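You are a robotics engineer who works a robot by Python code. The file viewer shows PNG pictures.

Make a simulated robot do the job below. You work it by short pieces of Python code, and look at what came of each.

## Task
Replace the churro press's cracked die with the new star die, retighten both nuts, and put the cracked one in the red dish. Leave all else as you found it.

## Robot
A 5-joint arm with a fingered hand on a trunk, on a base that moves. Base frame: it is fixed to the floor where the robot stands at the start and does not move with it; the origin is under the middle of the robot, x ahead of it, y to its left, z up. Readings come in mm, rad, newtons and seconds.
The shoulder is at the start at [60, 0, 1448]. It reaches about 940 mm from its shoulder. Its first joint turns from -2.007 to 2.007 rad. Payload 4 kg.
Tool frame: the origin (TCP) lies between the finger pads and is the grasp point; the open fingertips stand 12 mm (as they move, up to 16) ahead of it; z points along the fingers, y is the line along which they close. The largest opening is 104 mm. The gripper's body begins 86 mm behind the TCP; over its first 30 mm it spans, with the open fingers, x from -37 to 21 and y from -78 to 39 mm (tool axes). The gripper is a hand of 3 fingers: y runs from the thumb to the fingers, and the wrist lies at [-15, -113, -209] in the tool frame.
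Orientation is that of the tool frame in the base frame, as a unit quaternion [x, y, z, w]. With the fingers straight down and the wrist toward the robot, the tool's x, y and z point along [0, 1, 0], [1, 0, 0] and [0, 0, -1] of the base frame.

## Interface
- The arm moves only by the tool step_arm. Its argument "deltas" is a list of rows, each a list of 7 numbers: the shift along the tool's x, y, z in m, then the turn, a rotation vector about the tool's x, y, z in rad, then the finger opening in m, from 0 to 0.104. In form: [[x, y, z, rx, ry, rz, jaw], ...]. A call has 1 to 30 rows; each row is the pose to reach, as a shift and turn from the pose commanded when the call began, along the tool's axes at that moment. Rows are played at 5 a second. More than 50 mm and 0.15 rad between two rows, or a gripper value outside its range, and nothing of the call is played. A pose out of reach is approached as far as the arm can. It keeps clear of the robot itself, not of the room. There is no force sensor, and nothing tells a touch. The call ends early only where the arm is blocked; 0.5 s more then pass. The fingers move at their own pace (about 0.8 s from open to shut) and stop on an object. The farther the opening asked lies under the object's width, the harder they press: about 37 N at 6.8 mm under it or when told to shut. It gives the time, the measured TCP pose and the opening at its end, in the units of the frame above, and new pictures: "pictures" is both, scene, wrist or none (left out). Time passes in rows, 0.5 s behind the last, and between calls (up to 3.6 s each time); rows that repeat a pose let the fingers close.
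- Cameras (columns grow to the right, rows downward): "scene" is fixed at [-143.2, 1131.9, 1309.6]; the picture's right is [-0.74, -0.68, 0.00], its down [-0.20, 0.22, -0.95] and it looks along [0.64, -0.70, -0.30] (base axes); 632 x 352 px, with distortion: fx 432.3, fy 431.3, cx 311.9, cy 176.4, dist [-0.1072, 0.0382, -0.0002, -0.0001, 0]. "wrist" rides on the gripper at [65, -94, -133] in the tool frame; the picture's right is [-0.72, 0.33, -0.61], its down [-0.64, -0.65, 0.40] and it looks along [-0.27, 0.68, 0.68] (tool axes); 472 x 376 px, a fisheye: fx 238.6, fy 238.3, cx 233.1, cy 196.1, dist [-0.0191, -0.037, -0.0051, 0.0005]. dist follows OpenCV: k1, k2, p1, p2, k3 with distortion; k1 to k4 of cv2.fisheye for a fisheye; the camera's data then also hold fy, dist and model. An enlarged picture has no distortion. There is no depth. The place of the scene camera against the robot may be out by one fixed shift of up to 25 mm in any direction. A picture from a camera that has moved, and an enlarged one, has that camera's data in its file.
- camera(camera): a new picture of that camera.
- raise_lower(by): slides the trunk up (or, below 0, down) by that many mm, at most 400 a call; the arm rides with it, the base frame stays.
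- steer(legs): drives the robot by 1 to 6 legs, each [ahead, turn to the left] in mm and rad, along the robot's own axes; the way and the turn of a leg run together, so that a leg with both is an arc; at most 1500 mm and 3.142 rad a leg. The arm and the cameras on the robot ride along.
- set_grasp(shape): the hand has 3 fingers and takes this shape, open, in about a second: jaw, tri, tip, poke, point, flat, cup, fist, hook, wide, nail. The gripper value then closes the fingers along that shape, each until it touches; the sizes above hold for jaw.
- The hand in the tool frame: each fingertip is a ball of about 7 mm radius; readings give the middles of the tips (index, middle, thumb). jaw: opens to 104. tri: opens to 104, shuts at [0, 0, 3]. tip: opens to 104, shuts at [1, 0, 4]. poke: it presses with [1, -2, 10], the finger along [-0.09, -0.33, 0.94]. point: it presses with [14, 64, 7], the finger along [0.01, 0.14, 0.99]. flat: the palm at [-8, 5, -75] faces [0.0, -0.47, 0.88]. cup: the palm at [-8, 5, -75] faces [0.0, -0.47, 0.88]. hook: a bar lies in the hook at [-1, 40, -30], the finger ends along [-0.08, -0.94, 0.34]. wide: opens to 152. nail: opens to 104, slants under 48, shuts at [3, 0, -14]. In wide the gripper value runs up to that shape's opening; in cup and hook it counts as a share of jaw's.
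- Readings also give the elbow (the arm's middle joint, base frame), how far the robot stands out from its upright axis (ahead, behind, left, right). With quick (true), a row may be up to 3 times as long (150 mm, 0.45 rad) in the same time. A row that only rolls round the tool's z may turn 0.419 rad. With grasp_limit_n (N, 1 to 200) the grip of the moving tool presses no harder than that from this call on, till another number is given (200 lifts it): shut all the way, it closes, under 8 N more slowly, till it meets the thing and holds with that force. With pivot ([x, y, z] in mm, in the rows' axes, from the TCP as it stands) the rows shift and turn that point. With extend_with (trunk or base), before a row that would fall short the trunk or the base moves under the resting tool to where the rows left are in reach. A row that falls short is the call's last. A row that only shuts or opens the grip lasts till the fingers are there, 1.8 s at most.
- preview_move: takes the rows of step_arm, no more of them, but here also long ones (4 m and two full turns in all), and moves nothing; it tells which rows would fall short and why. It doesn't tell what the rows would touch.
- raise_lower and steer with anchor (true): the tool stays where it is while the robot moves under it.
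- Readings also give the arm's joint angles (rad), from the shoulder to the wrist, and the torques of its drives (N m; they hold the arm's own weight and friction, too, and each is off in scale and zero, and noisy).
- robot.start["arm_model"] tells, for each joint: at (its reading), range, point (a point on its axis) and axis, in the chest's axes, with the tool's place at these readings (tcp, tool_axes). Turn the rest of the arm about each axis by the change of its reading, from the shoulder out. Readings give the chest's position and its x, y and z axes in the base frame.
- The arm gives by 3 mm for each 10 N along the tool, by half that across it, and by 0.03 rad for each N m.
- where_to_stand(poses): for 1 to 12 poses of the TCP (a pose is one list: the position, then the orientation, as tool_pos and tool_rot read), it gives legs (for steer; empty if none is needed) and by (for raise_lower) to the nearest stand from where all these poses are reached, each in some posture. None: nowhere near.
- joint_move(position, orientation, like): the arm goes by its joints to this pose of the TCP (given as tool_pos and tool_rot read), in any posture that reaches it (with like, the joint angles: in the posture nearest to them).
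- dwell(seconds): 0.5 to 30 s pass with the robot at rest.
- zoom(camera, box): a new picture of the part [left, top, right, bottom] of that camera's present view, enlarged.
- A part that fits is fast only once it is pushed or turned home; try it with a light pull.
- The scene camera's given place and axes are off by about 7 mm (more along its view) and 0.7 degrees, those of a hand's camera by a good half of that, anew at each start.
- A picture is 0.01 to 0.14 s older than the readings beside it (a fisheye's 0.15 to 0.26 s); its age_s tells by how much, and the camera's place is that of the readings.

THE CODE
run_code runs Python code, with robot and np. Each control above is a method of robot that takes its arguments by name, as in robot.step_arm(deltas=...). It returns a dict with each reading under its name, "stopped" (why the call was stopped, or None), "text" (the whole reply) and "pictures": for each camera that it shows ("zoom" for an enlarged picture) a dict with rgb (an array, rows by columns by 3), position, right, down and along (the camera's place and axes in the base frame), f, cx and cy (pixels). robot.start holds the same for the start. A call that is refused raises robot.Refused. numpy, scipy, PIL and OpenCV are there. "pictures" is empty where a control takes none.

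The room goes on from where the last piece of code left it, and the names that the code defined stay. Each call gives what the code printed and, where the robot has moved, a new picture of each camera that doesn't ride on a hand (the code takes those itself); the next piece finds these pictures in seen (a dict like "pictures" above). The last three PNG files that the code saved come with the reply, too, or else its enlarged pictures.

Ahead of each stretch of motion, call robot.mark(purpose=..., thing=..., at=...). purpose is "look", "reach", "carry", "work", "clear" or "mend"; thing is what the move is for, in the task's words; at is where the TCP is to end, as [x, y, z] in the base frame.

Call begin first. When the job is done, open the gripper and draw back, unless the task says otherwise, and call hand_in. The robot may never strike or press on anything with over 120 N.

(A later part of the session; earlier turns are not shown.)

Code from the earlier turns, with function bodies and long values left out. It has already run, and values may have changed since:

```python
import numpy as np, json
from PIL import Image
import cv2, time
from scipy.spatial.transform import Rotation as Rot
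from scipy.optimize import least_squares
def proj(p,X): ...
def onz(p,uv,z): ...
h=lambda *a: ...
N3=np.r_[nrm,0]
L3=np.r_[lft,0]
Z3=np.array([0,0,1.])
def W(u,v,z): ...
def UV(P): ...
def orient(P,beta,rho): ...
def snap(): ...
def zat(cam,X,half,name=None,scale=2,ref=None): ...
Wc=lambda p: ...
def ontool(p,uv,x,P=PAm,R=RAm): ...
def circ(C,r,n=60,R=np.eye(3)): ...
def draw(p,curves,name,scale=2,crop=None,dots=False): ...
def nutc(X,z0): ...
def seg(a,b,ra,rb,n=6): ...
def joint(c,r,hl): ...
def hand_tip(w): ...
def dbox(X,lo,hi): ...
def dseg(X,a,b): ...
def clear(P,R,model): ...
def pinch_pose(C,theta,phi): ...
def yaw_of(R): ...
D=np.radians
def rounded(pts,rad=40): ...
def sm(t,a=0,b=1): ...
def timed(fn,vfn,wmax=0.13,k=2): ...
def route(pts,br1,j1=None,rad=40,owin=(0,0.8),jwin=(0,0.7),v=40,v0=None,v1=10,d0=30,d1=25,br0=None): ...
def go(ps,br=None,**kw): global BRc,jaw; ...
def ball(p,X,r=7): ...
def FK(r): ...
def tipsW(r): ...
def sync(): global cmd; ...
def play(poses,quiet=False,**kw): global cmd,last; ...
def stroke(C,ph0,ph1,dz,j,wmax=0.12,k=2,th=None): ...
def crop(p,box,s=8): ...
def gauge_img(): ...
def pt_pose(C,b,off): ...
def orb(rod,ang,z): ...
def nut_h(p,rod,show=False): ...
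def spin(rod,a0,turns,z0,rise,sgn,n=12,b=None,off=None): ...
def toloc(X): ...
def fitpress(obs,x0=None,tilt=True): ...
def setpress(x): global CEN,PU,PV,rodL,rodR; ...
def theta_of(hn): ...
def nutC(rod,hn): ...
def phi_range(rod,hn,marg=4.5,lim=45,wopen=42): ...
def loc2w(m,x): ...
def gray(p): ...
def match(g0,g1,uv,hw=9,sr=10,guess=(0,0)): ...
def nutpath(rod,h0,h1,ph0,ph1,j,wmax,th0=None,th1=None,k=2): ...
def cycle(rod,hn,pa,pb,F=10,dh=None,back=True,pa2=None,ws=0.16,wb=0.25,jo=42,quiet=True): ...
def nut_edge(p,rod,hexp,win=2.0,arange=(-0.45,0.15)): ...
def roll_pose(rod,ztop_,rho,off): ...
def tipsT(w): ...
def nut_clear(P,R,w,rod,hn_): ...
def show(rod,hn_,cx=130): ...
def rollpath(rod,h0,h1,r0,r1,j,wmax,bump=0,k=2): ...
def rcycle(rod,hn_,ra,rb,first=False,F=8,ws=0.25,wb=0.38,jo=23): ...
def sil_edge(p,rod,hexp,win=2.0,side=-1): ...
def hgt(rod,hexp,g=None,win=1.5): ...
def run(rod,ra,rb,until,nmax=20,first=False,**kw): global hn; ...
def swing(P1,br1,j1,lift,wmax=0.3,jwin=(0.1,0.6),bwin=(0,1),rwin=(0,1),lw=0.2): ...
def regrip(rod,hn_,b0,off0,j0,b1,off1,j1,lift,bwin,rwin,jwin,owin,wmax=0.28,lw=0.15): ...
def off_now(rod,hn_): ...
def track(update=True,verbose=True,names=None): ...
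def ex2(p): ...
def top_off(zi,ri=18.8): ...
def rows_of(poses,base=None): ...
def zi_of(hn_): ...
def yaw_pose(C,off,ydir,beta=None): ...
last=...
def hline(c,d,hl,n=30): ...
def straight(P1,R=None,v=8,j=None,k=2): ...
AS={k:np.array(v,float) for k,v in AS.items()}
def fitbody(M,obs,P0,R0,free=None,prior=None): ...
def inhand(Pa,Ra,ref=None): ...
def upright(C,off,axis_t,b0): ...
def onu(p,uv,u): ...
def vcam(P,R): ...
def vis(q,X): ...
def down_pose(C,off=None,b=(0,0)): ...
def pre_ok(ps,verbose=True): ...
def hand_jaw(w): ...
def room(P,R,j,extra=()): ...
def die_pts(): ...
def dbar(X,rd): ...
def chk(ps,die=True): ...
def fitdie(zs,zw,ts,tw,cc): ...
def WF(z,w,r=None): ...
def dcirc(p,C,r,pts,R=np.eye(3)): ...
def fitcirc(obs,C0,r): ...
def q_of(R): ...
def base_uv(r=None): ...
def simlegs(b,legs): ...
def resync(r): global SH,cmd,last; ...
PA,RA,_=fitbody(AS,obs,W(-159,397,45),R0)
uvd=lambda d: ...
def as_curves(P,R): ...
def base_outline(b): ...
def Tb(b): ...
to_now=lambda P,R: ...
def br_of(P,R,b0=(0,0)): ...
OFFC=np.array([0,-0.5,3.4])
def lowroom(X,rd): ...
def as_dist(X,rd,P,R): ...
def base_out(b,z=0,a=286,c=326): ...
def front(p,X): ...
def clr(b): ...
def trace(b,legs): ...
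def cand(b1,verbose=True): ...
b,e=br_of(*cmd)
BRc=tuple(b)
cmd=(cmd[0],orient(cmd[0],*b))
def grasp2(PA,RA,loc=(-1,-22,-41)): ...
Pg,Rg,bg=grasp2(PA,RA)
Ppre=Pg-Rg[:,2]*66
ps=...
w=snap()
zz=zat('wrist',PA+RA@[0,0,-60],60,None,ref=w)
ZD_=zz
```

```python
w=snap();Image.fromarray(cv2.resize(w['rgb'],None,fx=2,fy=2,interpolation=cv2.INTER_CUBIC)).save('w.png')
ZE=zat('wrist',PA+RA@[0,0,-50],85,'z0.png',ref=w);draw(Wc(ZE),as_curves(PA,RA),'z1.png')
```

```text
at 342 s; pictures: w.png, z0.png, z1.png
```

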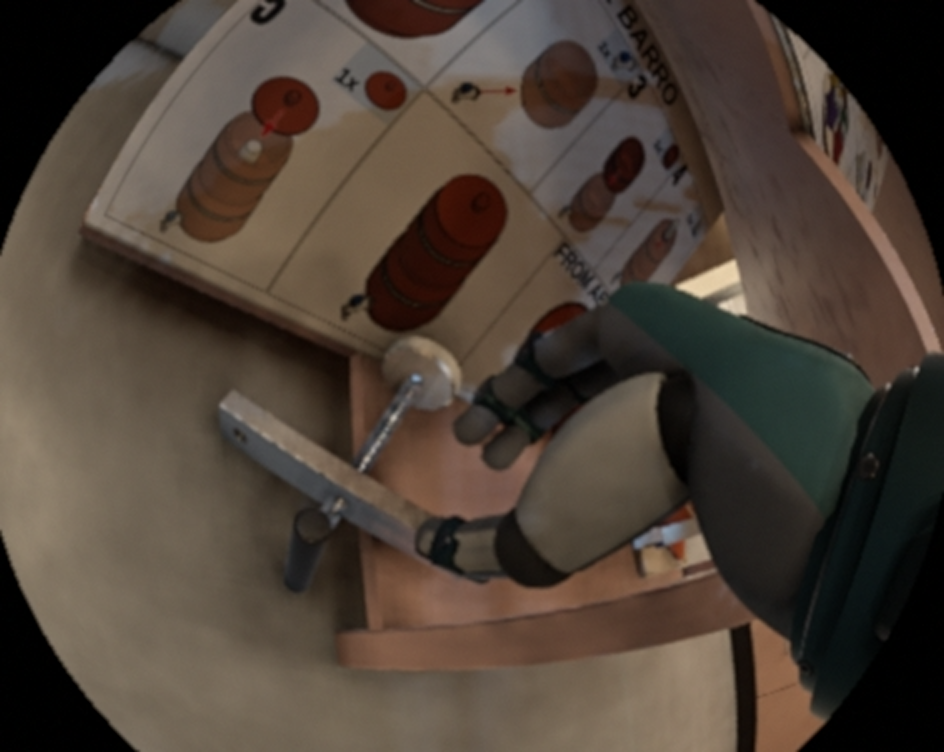

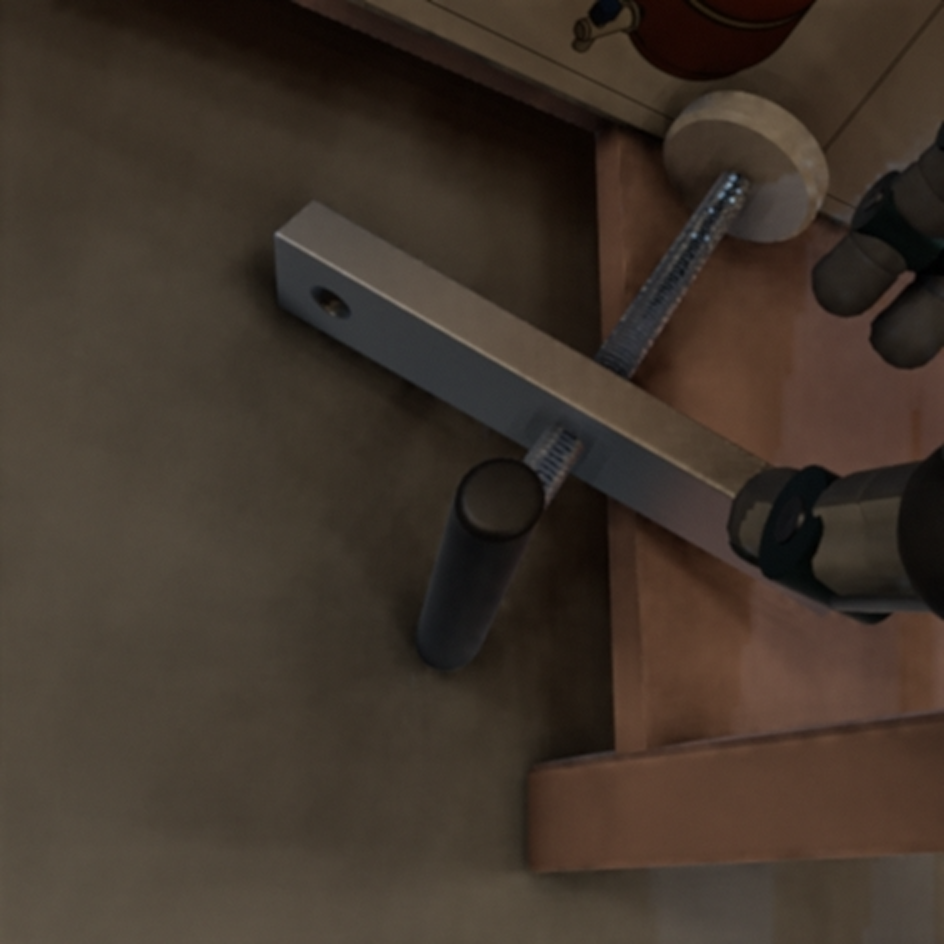

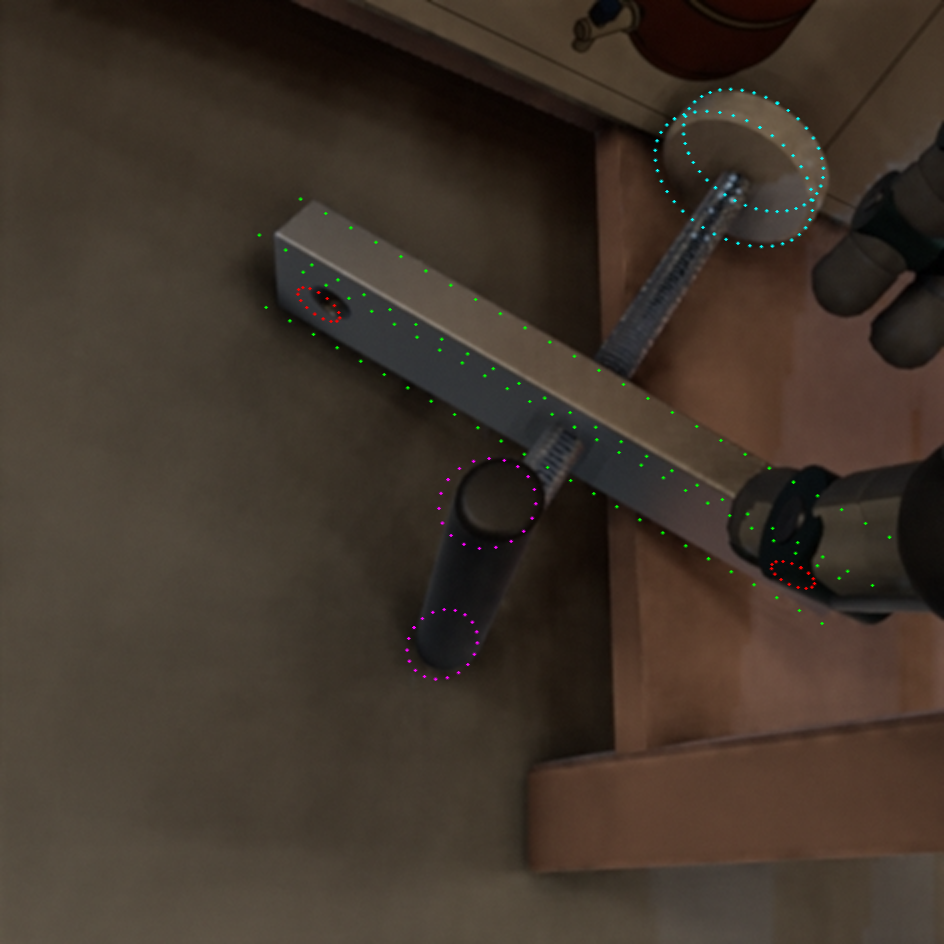

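```python
d_,e_=Wc(ZD_),Wc(ZE)
obs=[(e_,'LB',(276,233),2),(e_,'LBb',(314,201),2),(e_,'LF',(278,305),4),(e_,'holeL',(331,303),2),(e_,'hF',(500,498),2),(e_,'hN',(446,640),6),(e_,'pist',(739,183),6),(e_,'sp',(563,438),6),
(d_,'LB',(201,315),3),(d_,'LBb',(222,291),3),(d_,'RB',(553,657),3),(d_,'RBb',(567,626),3),(d_,'RF',(512,663),4),(d_,'holeL',(222,353),3),(d_,'holeR',(497,627),3),(d_,'hF',(350,556),3),(d_,'pist',(458,287),5)]
obs=[(p,n,np.array(uv,float),s) for p,n,uv,s in obs]
PA0,RA0=PA.copy(),RA.copy()
PA,RA,_=fitbody(AS,obs,PA0,RA0)
print(uvd(PA-PA0),np.degrees(Rot.from_matrix(RA@RA0.T).as_rotvec()))
draw(e_,as_curves(PA,RA),'z1.png')
Pg,Rg,bg=grasp2(PA,RA,(-1.5,-22,-41));print(np.degrees(bg),UV(Pg))
print('leg',UV(onz(e_,h(527,868),0)),UV(onz(e_,h(530,772),0)),UV(onz(e_,h(617,752),40)))
for k in (50,35,20,10,0):
    c,rd=hand_jaw(34);X=Pg-k*Rg[:,2]+c@Rg.T;print(k,lowroom(X,rd),as_dist(X,rd,PA,RA))
for t in [(6,13,3.8),(-11,13,4),(0,-13.5,2.9)]: print(RA.T@(Pg+Rg@np.array(t)-PA))
```

```text
loc [-184.5  367.2   42.4] tilt of axis (u,v) deg [-50.61  24.96] yaw 80.88 free 0.0 rms 0.68
[ 1.811 -3.979 -1.622] [-0.24  -0.354  0.388]
[-11.486 -16.953] [-134.761  362.962   62.13 ]
leg [-213.573  353.393    0.   ] [-194.225  352.909    0.   ] [-192.253  361.259   40.   ]
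50 [94. 60. 28. 69. 95.] [26.8 25.2 44.  62.4]
35 [79. 45. 24. 73. 88.] [16.2 20.5 30.  54. ]
20 [65. 31. 21. 77. 80.] [10.9 15.9 16.9 48.2]
10 [55. 22. 18. 80. 76.] [10.6 13.1  9.2 46.1]
0 [46. 12. 16. 83. 71.] [10.6 10.3  4.1 43.8]
[ -0.179 -16.134 -54.5  ]
[ -5.201 -32.376 -54.5  ]
[ -1.021 -22.142 -28.   ]
at 342 s; pictures: z1.png
```

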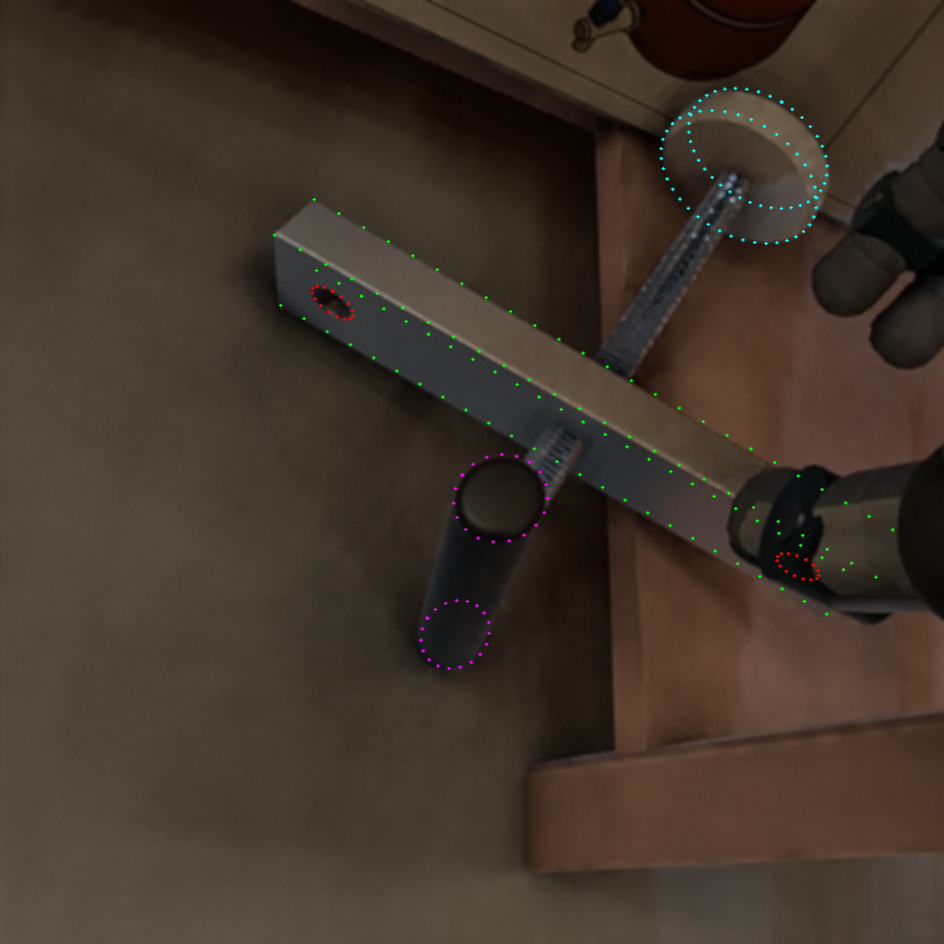

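```python
Pg,Rg,bg=grasp2(PA,RA,(-1.0,-20.5,-41))
ps=route([Pg-Rg[:,2]*40,Pg],bg,34,rad=15,owin=(0,0.4),v=16,v1=7,d1=14)
if pre_ok(ps): r=go(ps,bg)
```

```text
t 343.5 uvz [-133.5  363.5   61.2] err uvz [ 0.4 -0.8 -0.6] [-0.001  0.005  0.003] w 34.8 tq [  0.54 -17.12  -1.46  -1.08   0.01] tips [[6.4, 24.4, 3.4], [-10.4, 23.2, 4.5], [-1.3, -25.3, 2.7]]
at 344 s; pictures: scene
```

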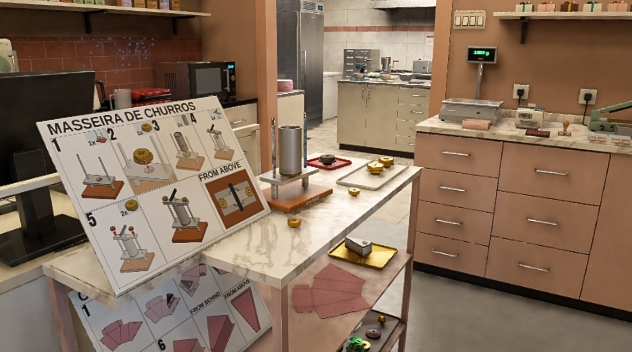

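```python
w=snap()
ZF=zat('wrist',PA+RA@[0,0,-50],95,'z0.png',ref=w);draw(Wc(ZF),as_curves(PA,RA),'z1.png')
```

```text
at 344 s; pictures: z0.png, z1.png
```

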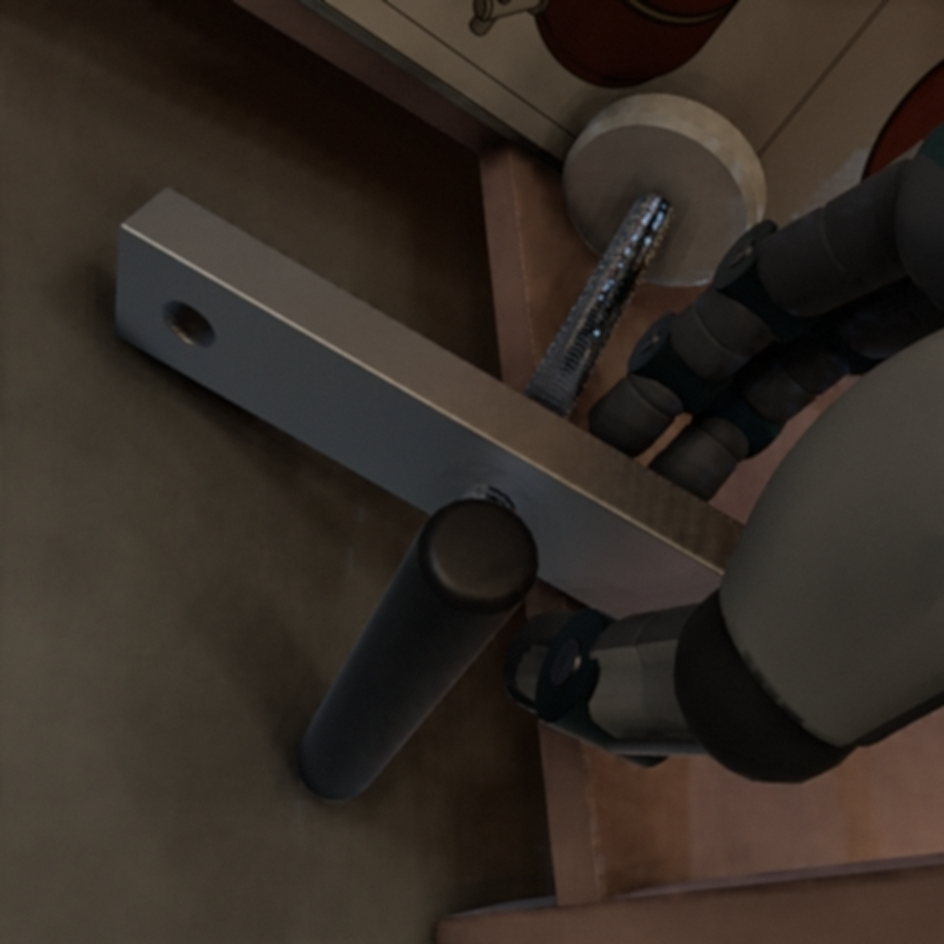

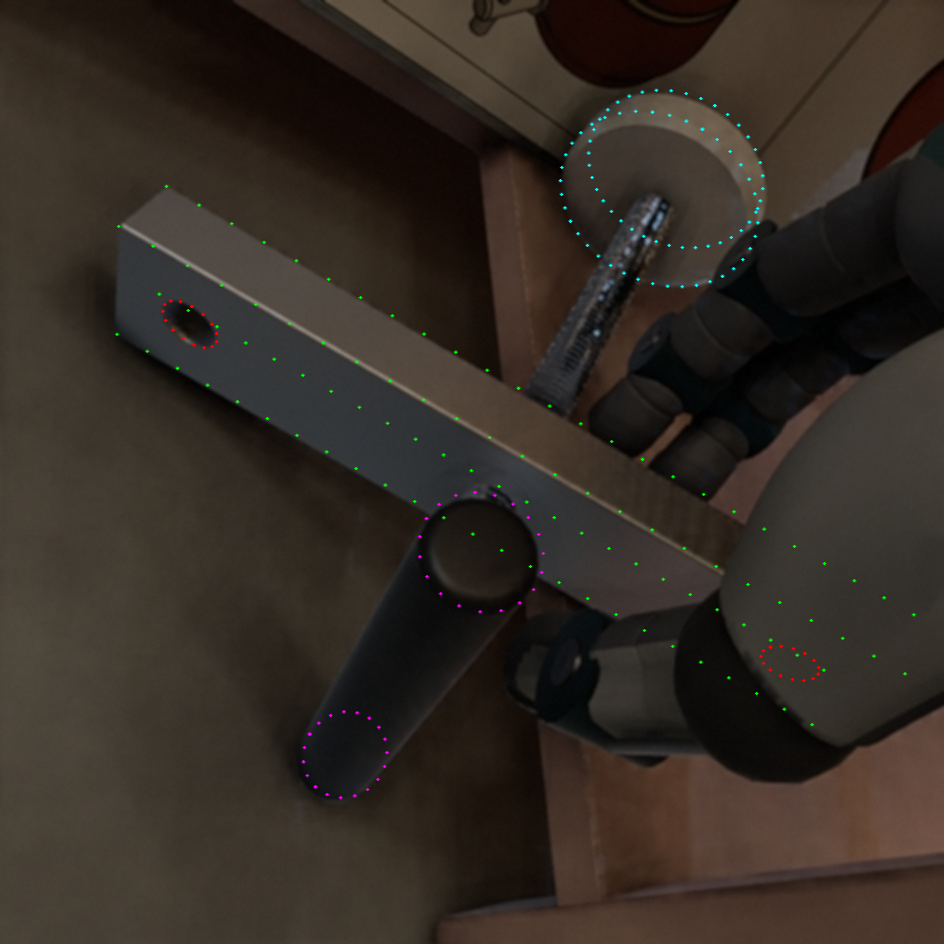

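```python
r=go([(cmd[0],cmd[1],0)],grasp_limit_n=36)
w=snap()
ZG=zat('wrist',PA+RA@[0,0,-50],95,'z0.png',ref=w);draw(Wc(ZG),as_curves(PA,RA),'z0.png')
```

```text
t 345.6 uvz [-133.5  364.1   61.6] err uvz [ 0.4 -0.2 -0.3] [-0.001  0.001  0.002] w 5.6 tq [ -0.25 -16.34  -0.86  -0.92   0.05] tips [[6.1, 10.0, 3.6], [-10.6, 10.7, 3.2], [-0.5, -9.4, 1.8]]
at 346 s; pictures: scene, z0.png
```

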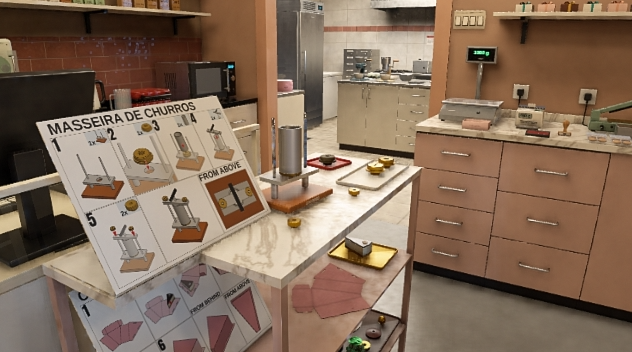

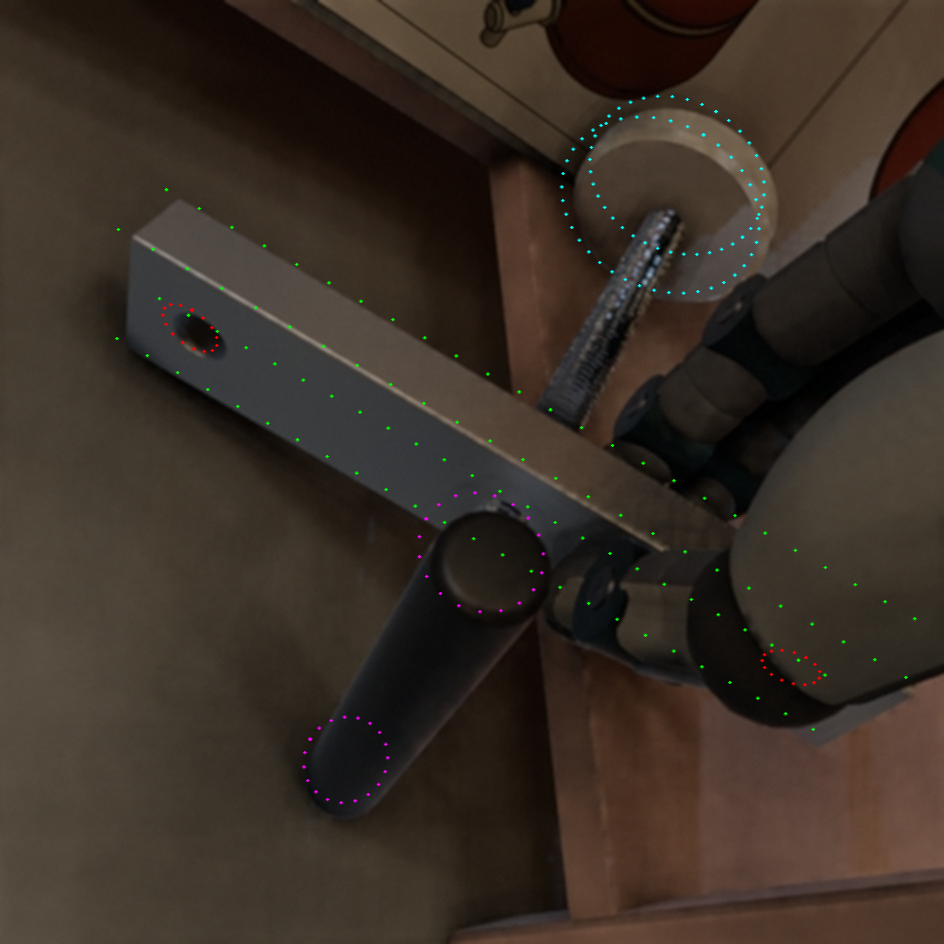

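```python
OFFA,RINA=inhand(PA,RA)
HB=[60,120,300,360]
H0=robot.zoom(camera='wrist',box=HB)['pictures']['zoom']
P0=cmd[0].copy()
dv=np.array([0,0,20.])+6*L3-5*N3
r=go([(P0+dv*t,orient(P0+dv*t,*BRc),0) for t in (0.1,0.3,0.6,0.88,1)])
H1=robot.zoom(camera='wrist',box=HB)['pictures']['zoom']
def pair(a,b,name,g=1.6):
    im=np.hstack([a['rgb'],b['rgb']]).astype(float)*g
    Image.fromarray(cv2.resize(np.clip(im,0,255).astype(np.uint8),None,fx=1.6,fy=1.6,interpolation=cv2.INTER_CUBIC)).save(name)
pair(H0,H1,'z0.png')
```

```text
t 347.1 uvz [-139.2  369.4   81.1] err uvz [-0.4 -0.9 -0.7] [-0.004  0.001  0.002] w 4.1 tq [  0.67 -19.3   -2.29  -2.25   0.16] tips [[5.8, 9.6, 4.9], [-8.0, 11.7, 4.7], [1.8, -9.3, 1.8]]
at 347 s; pictures: scene, z0.png
```

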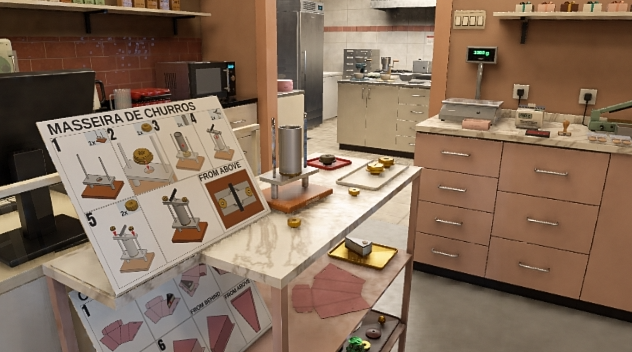

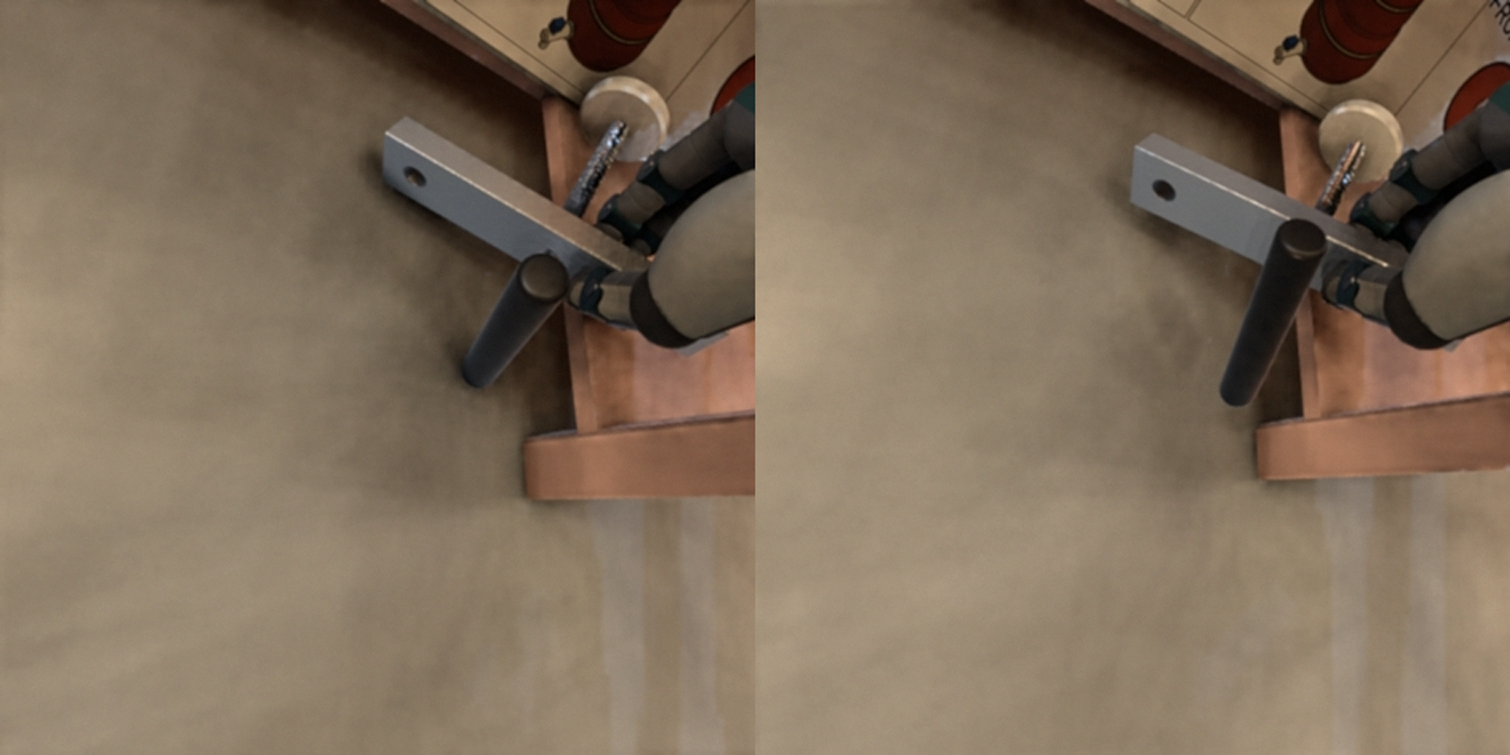

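```python
r_=robot.zoom(camera='wrist',box=HB);H2_=r_['pictures']['zoom'];print(r_['text'][-200:])
pair(H1,H2_,'z0.png')
Pm,Rm=FK(last)
draw(Wc(H2_),as_curves(Pm+Rm@OFFA,Rm@RINA),'z1.png')
```

```text
1.13 times; it has an f, cx and cy of its own
at 347 s; pictures: z0.png, z1.png
```

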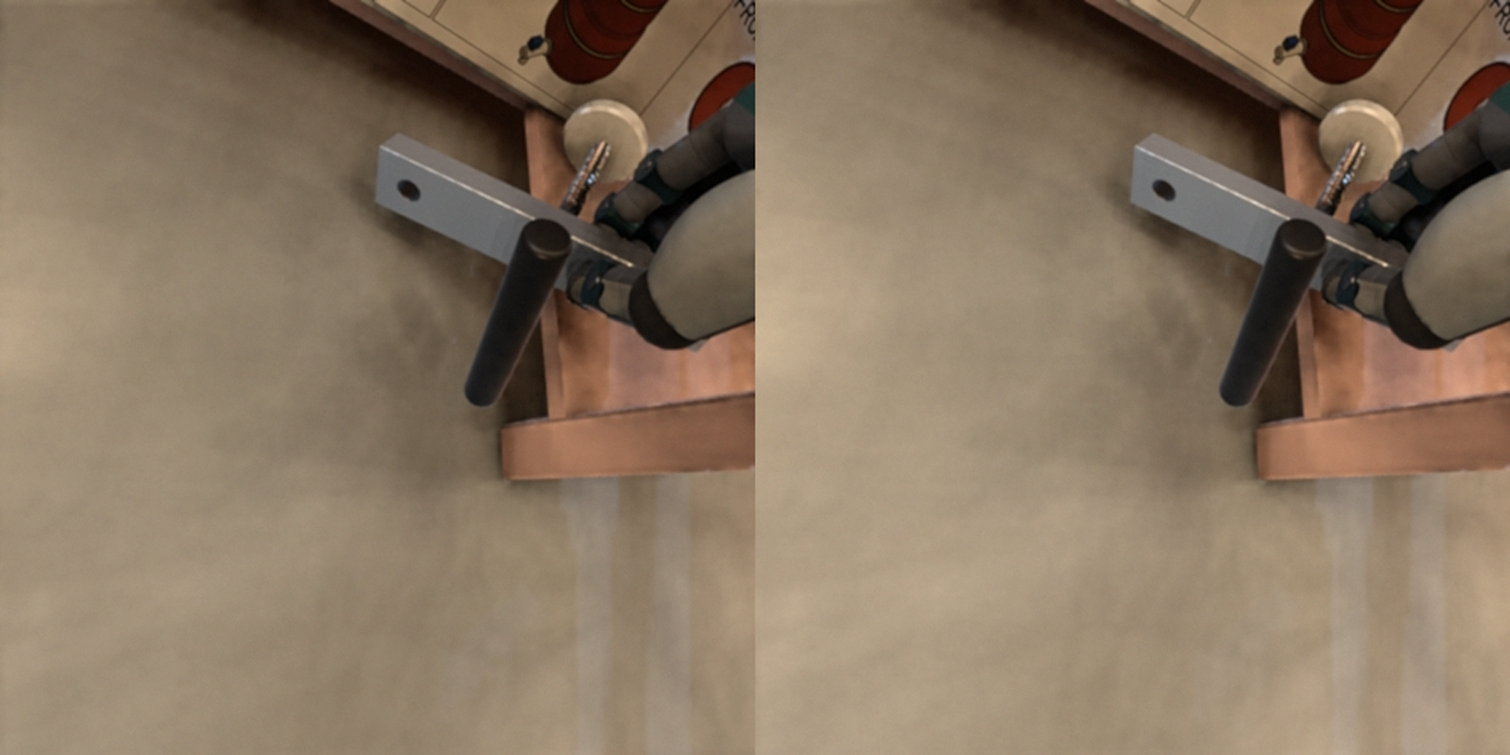

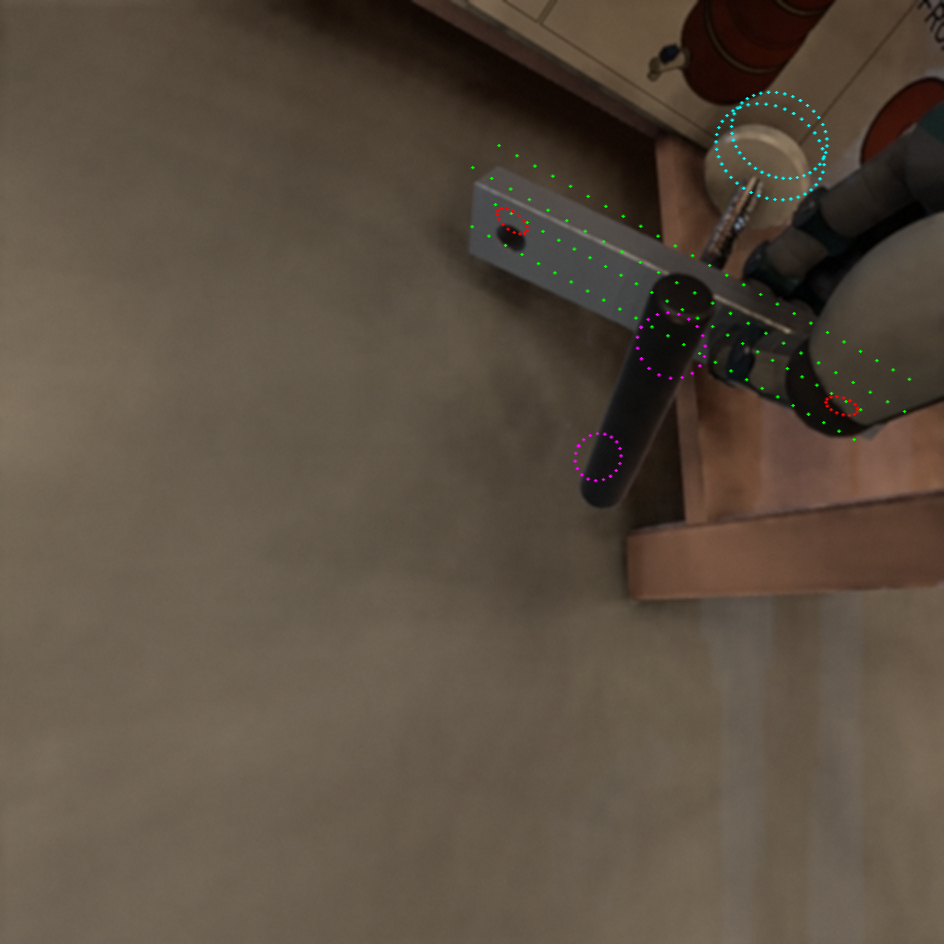

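```python
w=snap()
ZH_=zat('wrist',PA+RA@[0,0,-50]+[0,0,20],95,'z0.png',ref=w)
im=np.clip(ZH_['rgb'].astype(float)*1.7,0,255).astype(np.uint8);Image.fromarray(cv2.resize(im,None,fx=2,fy=2,interpolation=cv2.INTER_CUBIC)).save('z0.png')
```

```text
at 347 s; pictures: z0.png
```

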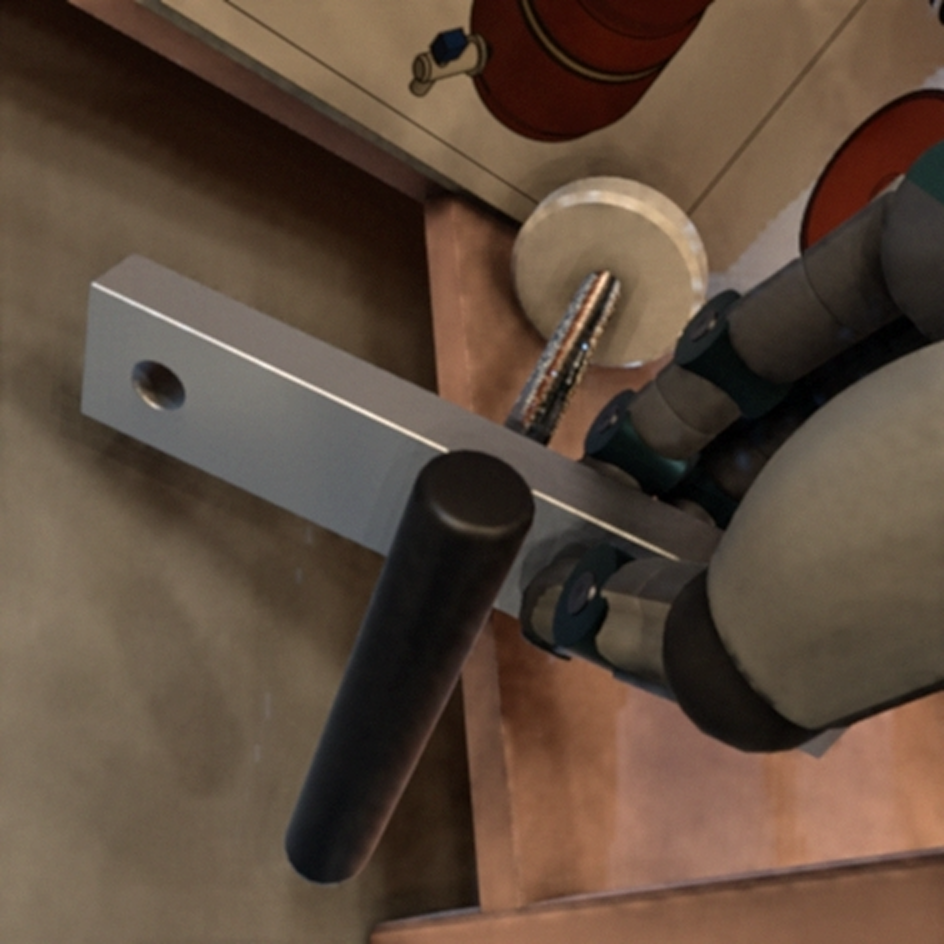

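```python
e_=Wc(ZH_)
obs=[(e_,'LB',(92,285),2),(e_,'LBb',(134,254),2),(e_,'LF',(82,411),2),(e_,'holeL',(159,385),2),(e_,'hF',(476,492),3),(e_,'hN',(326,848),6),(e_,'pist',(604,281),5),(e_,'RF',(818,758),3)]
obs=[(p,n,np.array(uv,float),s) for p,n,uv,s in obs]
Pm,Rm=FK(last)
PA1,RA1,_=fitbody(AS,obs,Pm+Rm@OFFA,Rm@RINA)
draw(e_,as_curves(PA1,RA1),'z1.png')
print('rot in tool axes',np.degrees(Rot.from_matrix(Rm.T@RA1@RINA.T).as_rotvec()))
for n in ('LF','hN','pist','bot'): print(n,UV(PA1+RA1@AS[n]).round(1))
print('piston low',circ(PA1+RA1@AS['pist'],24.6,60,RA1)[:,2].min(),circ(PA1+RA1@AS['bot']+2*RA1[:,2],24.6,60,RA1)[:,2].min(),'before',circ(PA+RA@AS['pist'],24.6,60,RA)[:,2].min())
for t in last['fingertips']: print(RA1.T@(Pm+Rm@np.array(t)-PA1))
```

```text
loc [-190.5  373.7   67.6] tilt of axis (u,v) deg [-49.03  29.64] yaw 59.33 free 0.0 rms 0.68
rot in tool axes [10.669 -5.476  2.342]
LF [-102.8  427.3   13.8]
hN [-177.7  386.6   30.9]
pist [-61.1 330.1  68.4]
bot [-50.  321.6  68.5]
piston low 43.77696226991648 43.84547231507767 before 40.16492282862926
[  1.42  -13.532 -51.353]
[ -3.142 -26.445 -54.06 ]
[ -0.805 -17.964 -32.426]
at 347 s; pictures: z1.png
```

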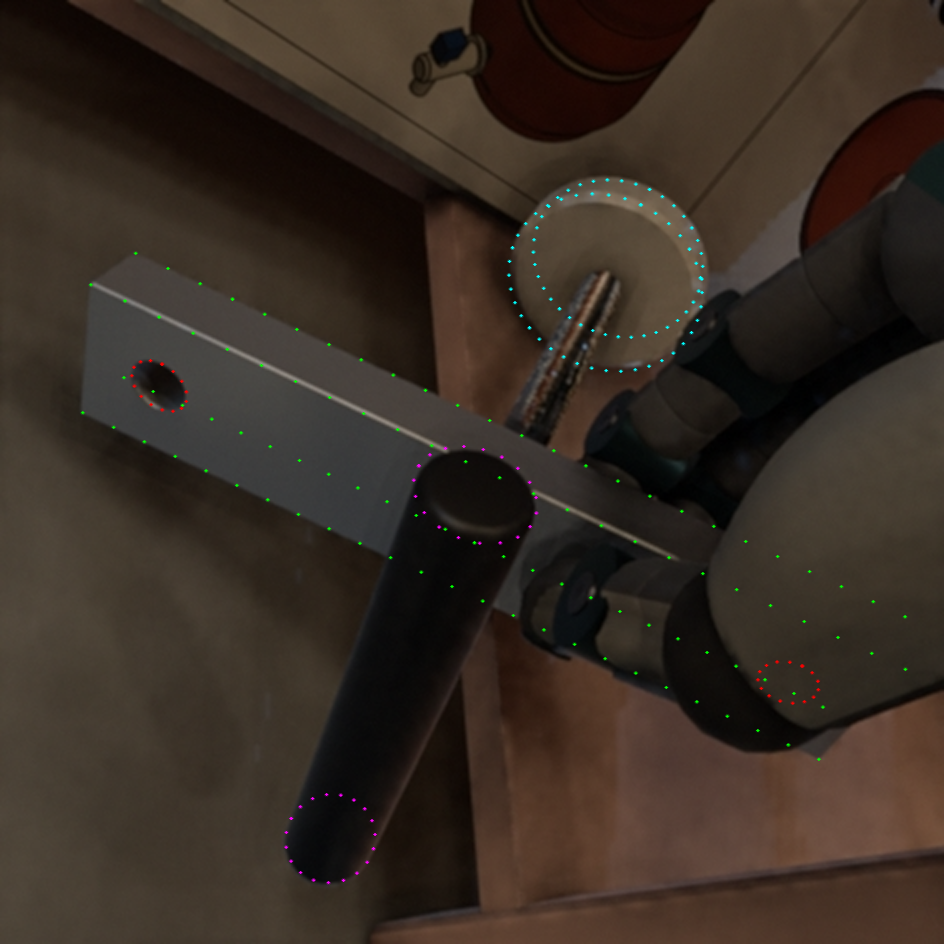

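```python
def as_pts():
    o=[]
    for x in (-14.8,14.8):
        for z in (-35,-46.8): o+=[[x,y,z] for y in np.linspace(-73.8,73.8,7)]
    for x in np.linspace(-44.6,44.6,5): o+=[[x,7*np.cos(a),7*np.sin(a)] for a in np.linspace(0,2*np.pi,6,endpoint=False)]
    for z in (-127.2,-141.2): o+=[[24.6*np.cos(a),24.6*np.sin(a),z] for a in np.linspace(0,2*np.pi,16,endpoint=False)]
    return np.array(o)
ASP=as_pts()
OFFA,RINA=inhand(PA1,RA1,FK(last))
Pend=W(-25,690,250)
ps=route([W(-150,392,125),W(-158,500,195),W(-100,630,235),Pend],(D(-16),D(170)),0,rad=60,owin=(0.14,1.0),v=26,v0=7,v1=10,d0=8,d1=10)
for P,R,j in ps[::2]:
    c,rd=hand_jaw(8);X=P+c@R.T;Y=P+R@OFFA+ASP@(R@RINA).T
    print(UV(P).round(0),lowroom(X,rd),lowroom(Y,0*Y[:,0]),(R.T@-Z3).round(2))
print(len(ps),pre_ok(ps))
```

```text
[-140.  372.   85.] [71. 34. 21. 78. 94.] [ 18.   7.  14. 199.  14.] [ 0.22 -0.17  0.96]
[-143.  381.  100.] [ 86.  51.  28.  77. 104.] [ 33.  22.  11. 184.  25.] [ 0.22 -0.17  0.96]
[-150.  410.  133.] [119.  90.  49.  84. 126.] [ 66.  55.  10. 152.  46.] [ 0.21 -0.17  0.96]
[-154.  448.  161.] [147. 132.  70.  87. 121.] [106.  94.  42. 139.  67.] [ 0.06 -0.2   0.98]
[-154.  475.  178.] [163. 158.  78.  90. 125.] [125. 116.  74. 137.  81.] [-0.14 -0.2   0.97]
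[-152.  497.  189.] [176. 180.  87.  97. 131.] [143. 132. 100. 132.  91.] [-0.34 -0.15  0.93]
[-147.  516.  198.] [183. 197.  99. 108. 139.] [159. 143. 102. 133.  98.] [-0.51 -0.06  0.86]
[-141.  535.  205.] [188. 212. 113. 123. 146.] [163. 153. 109. 140.  92.] [-0.65  0.06  0.75]
[-134.  554.  212.] [192. 225. 129. 142. 148.] [160. 163. 121. 152.  74.] [-0.74  0.22  0.63]
[-126.  572.  217.] [194. 239. 149. 165. 143.] [155. 177. 138. 170.  63.] [-0.78  0.39  0.5 ]
[-117.  591.  223.] [195. 256. 173. 191. 139.] [150. 193. 161. 189.  57.] [-0.75  0.56  0.36]
[-105.  611.  229.] [195. 270. 200. 219. 135.] [146. 208. 189. 191.  56.] [-0.65  0.73  0.23]
[-89. 632. 235.] [196. 290. 226. 226. 133.] [143. 228. 225. 199.  56.] [-0.49  0.86  0.12]
[-66. 657. 242.] [200. 317. 232. 233. 135.] [145. 260. 258. 216.  60.] [-0.29  0.96  0.04]
[-37. 681. 248.] [204. 344. 245. 245. 138.] [148. 291. 291. 237.  67.] [-0.15  0.99  0.01]
[-25. 690. 250.] [206. 352. 252. 251. 131.] [151. 302. 306. 245.  70.] [-0.14  0.99  0.01]
31 True
at 347 s; pictures: scene
```

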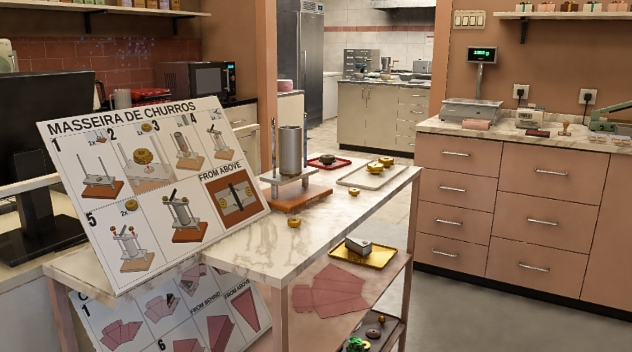

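```python
ps=route([W(-137,378,105),W(-137,425,135)],BRc,0,rad=20,v=16,v0=6,v1=8,d0=8,d1=5)
for P,R,j in ps:
    c,rd=hand_jaw(8);X=P+c@R.T;Y=P+R@OFFA+ASP@(R@RINA).T
    print(UV(P).round(0),lowroom(X,rd),lowroom(Y,0*Y[:,0]))
if pre_ok(ps): r=go(ps)
H3=robot.zoom(camera='wrist',box=HB)['pictures']['zoom']
pair(H2_,H3,'z0.png')
```

```text
[-139.  371.   84.] [70. 33. 21. 78. 92.] [ 17.   6.  15. 200.  13.]
[-138.  373.   89.] [75. 38. 23. 76. 95.] [ 22.  11.  15. 195.  15.]
[-138.  376.   96.] [82. 45. 25. 75. 97.] [ 29.  18.  16. 189.  18.]
[-137.  382.  105.] [ 90.  56.  31.  75. 101.] [ 37.  27.  17. 180.  21.]
[-137.  392.  114.] [100.  68.  40.  78. 105.] [ 47.  36.  18. 170.  25.]
[-137.  404.  122.] [108.  78.  51.  83. 109.] [ 55.  44.  19. 163.  29.]
[-137.  415.  129.] [115.  88.  60.  89. 112.] [ 62.  51.  23. 157.  31.]
[-137.  422.  133.] [119.  95.  66.  92. 115.] [ 66.  58.  28. 154.  33.]
[-137.  425.  135.] [121.  98.  69.  94. 115.] [ 68.  60.  30. 152.  34.]
t 349.7 uvz [-137.2  424.6  133.9] err uvz [-0.2 -0.4 -1.1] [ 0.003  0.002 -0.002] w 4.1 tq [  0.83 -18.33  -1.69  -2.2    0.15] tips [[5.8, 8.2, 3.7], [-13.3, 9.0, 2.8], [1.9, -11.2, 2.8]]
at 350 s; pictures: scene, z0.png
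```

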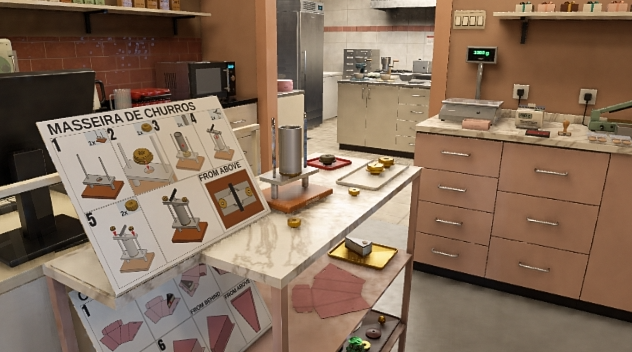

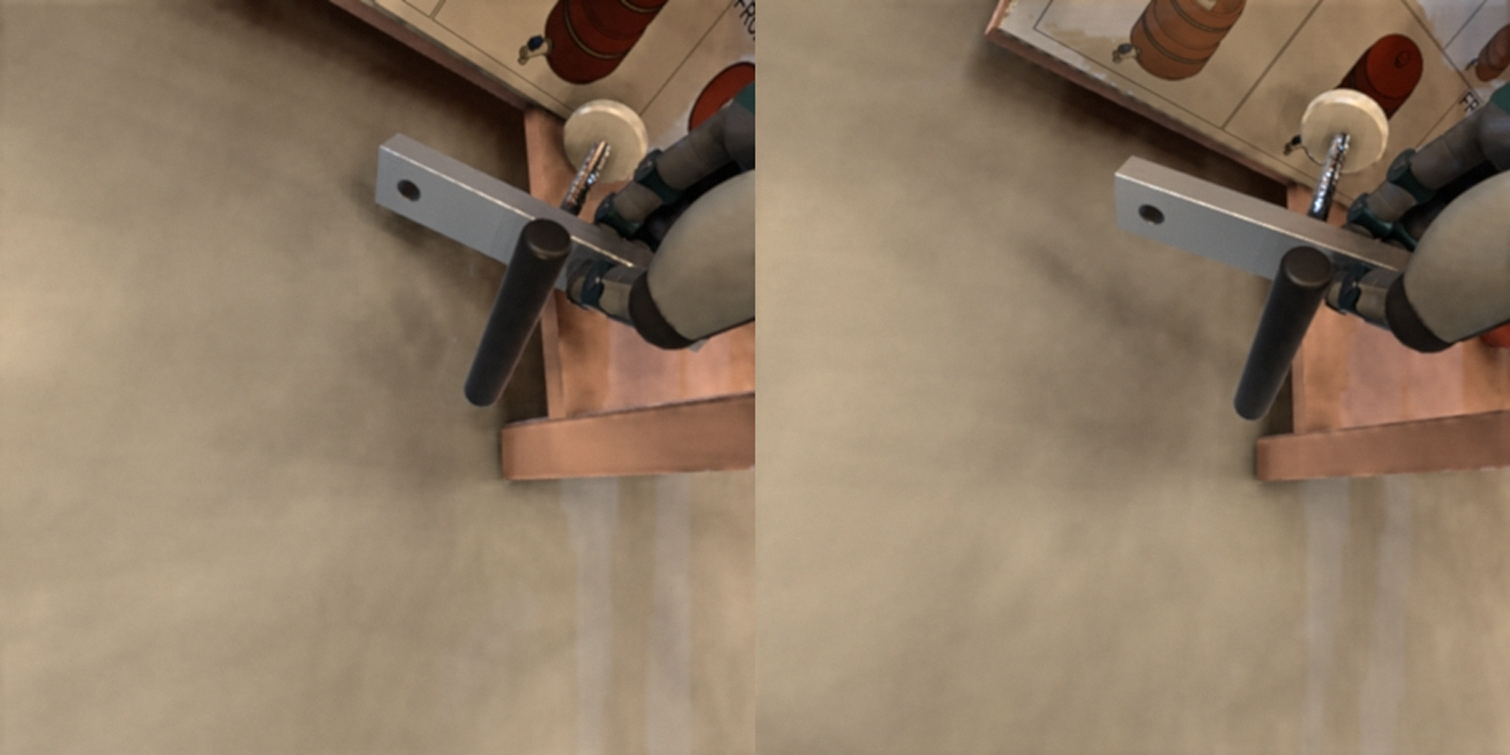

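```python
w=snap();Pm,Rm=FK(last)
ZI=zat('wrist',Pm+Rm@OFFA+Rm@RINA@[0,0,-50],95,'z0.png',ref=w)
def bright(z,name,g=1.6):
    im=np.clip(z['rgb'].astype(float)*g,0,255).astype(np.uint8);Image.fromarray(cv2.resize(im,None,fx=2,fy=2,interpolation=cv2.INTER_CUBIC)).save(name)
bright(ZI,'z0.png')
H4=robot.zoom(camera='wrist',box=HB)['pictures']['zoom']
pair(H3,H4,'z1.png')
```

```text
at 350 s; pictures: z0.png, z1.png
```

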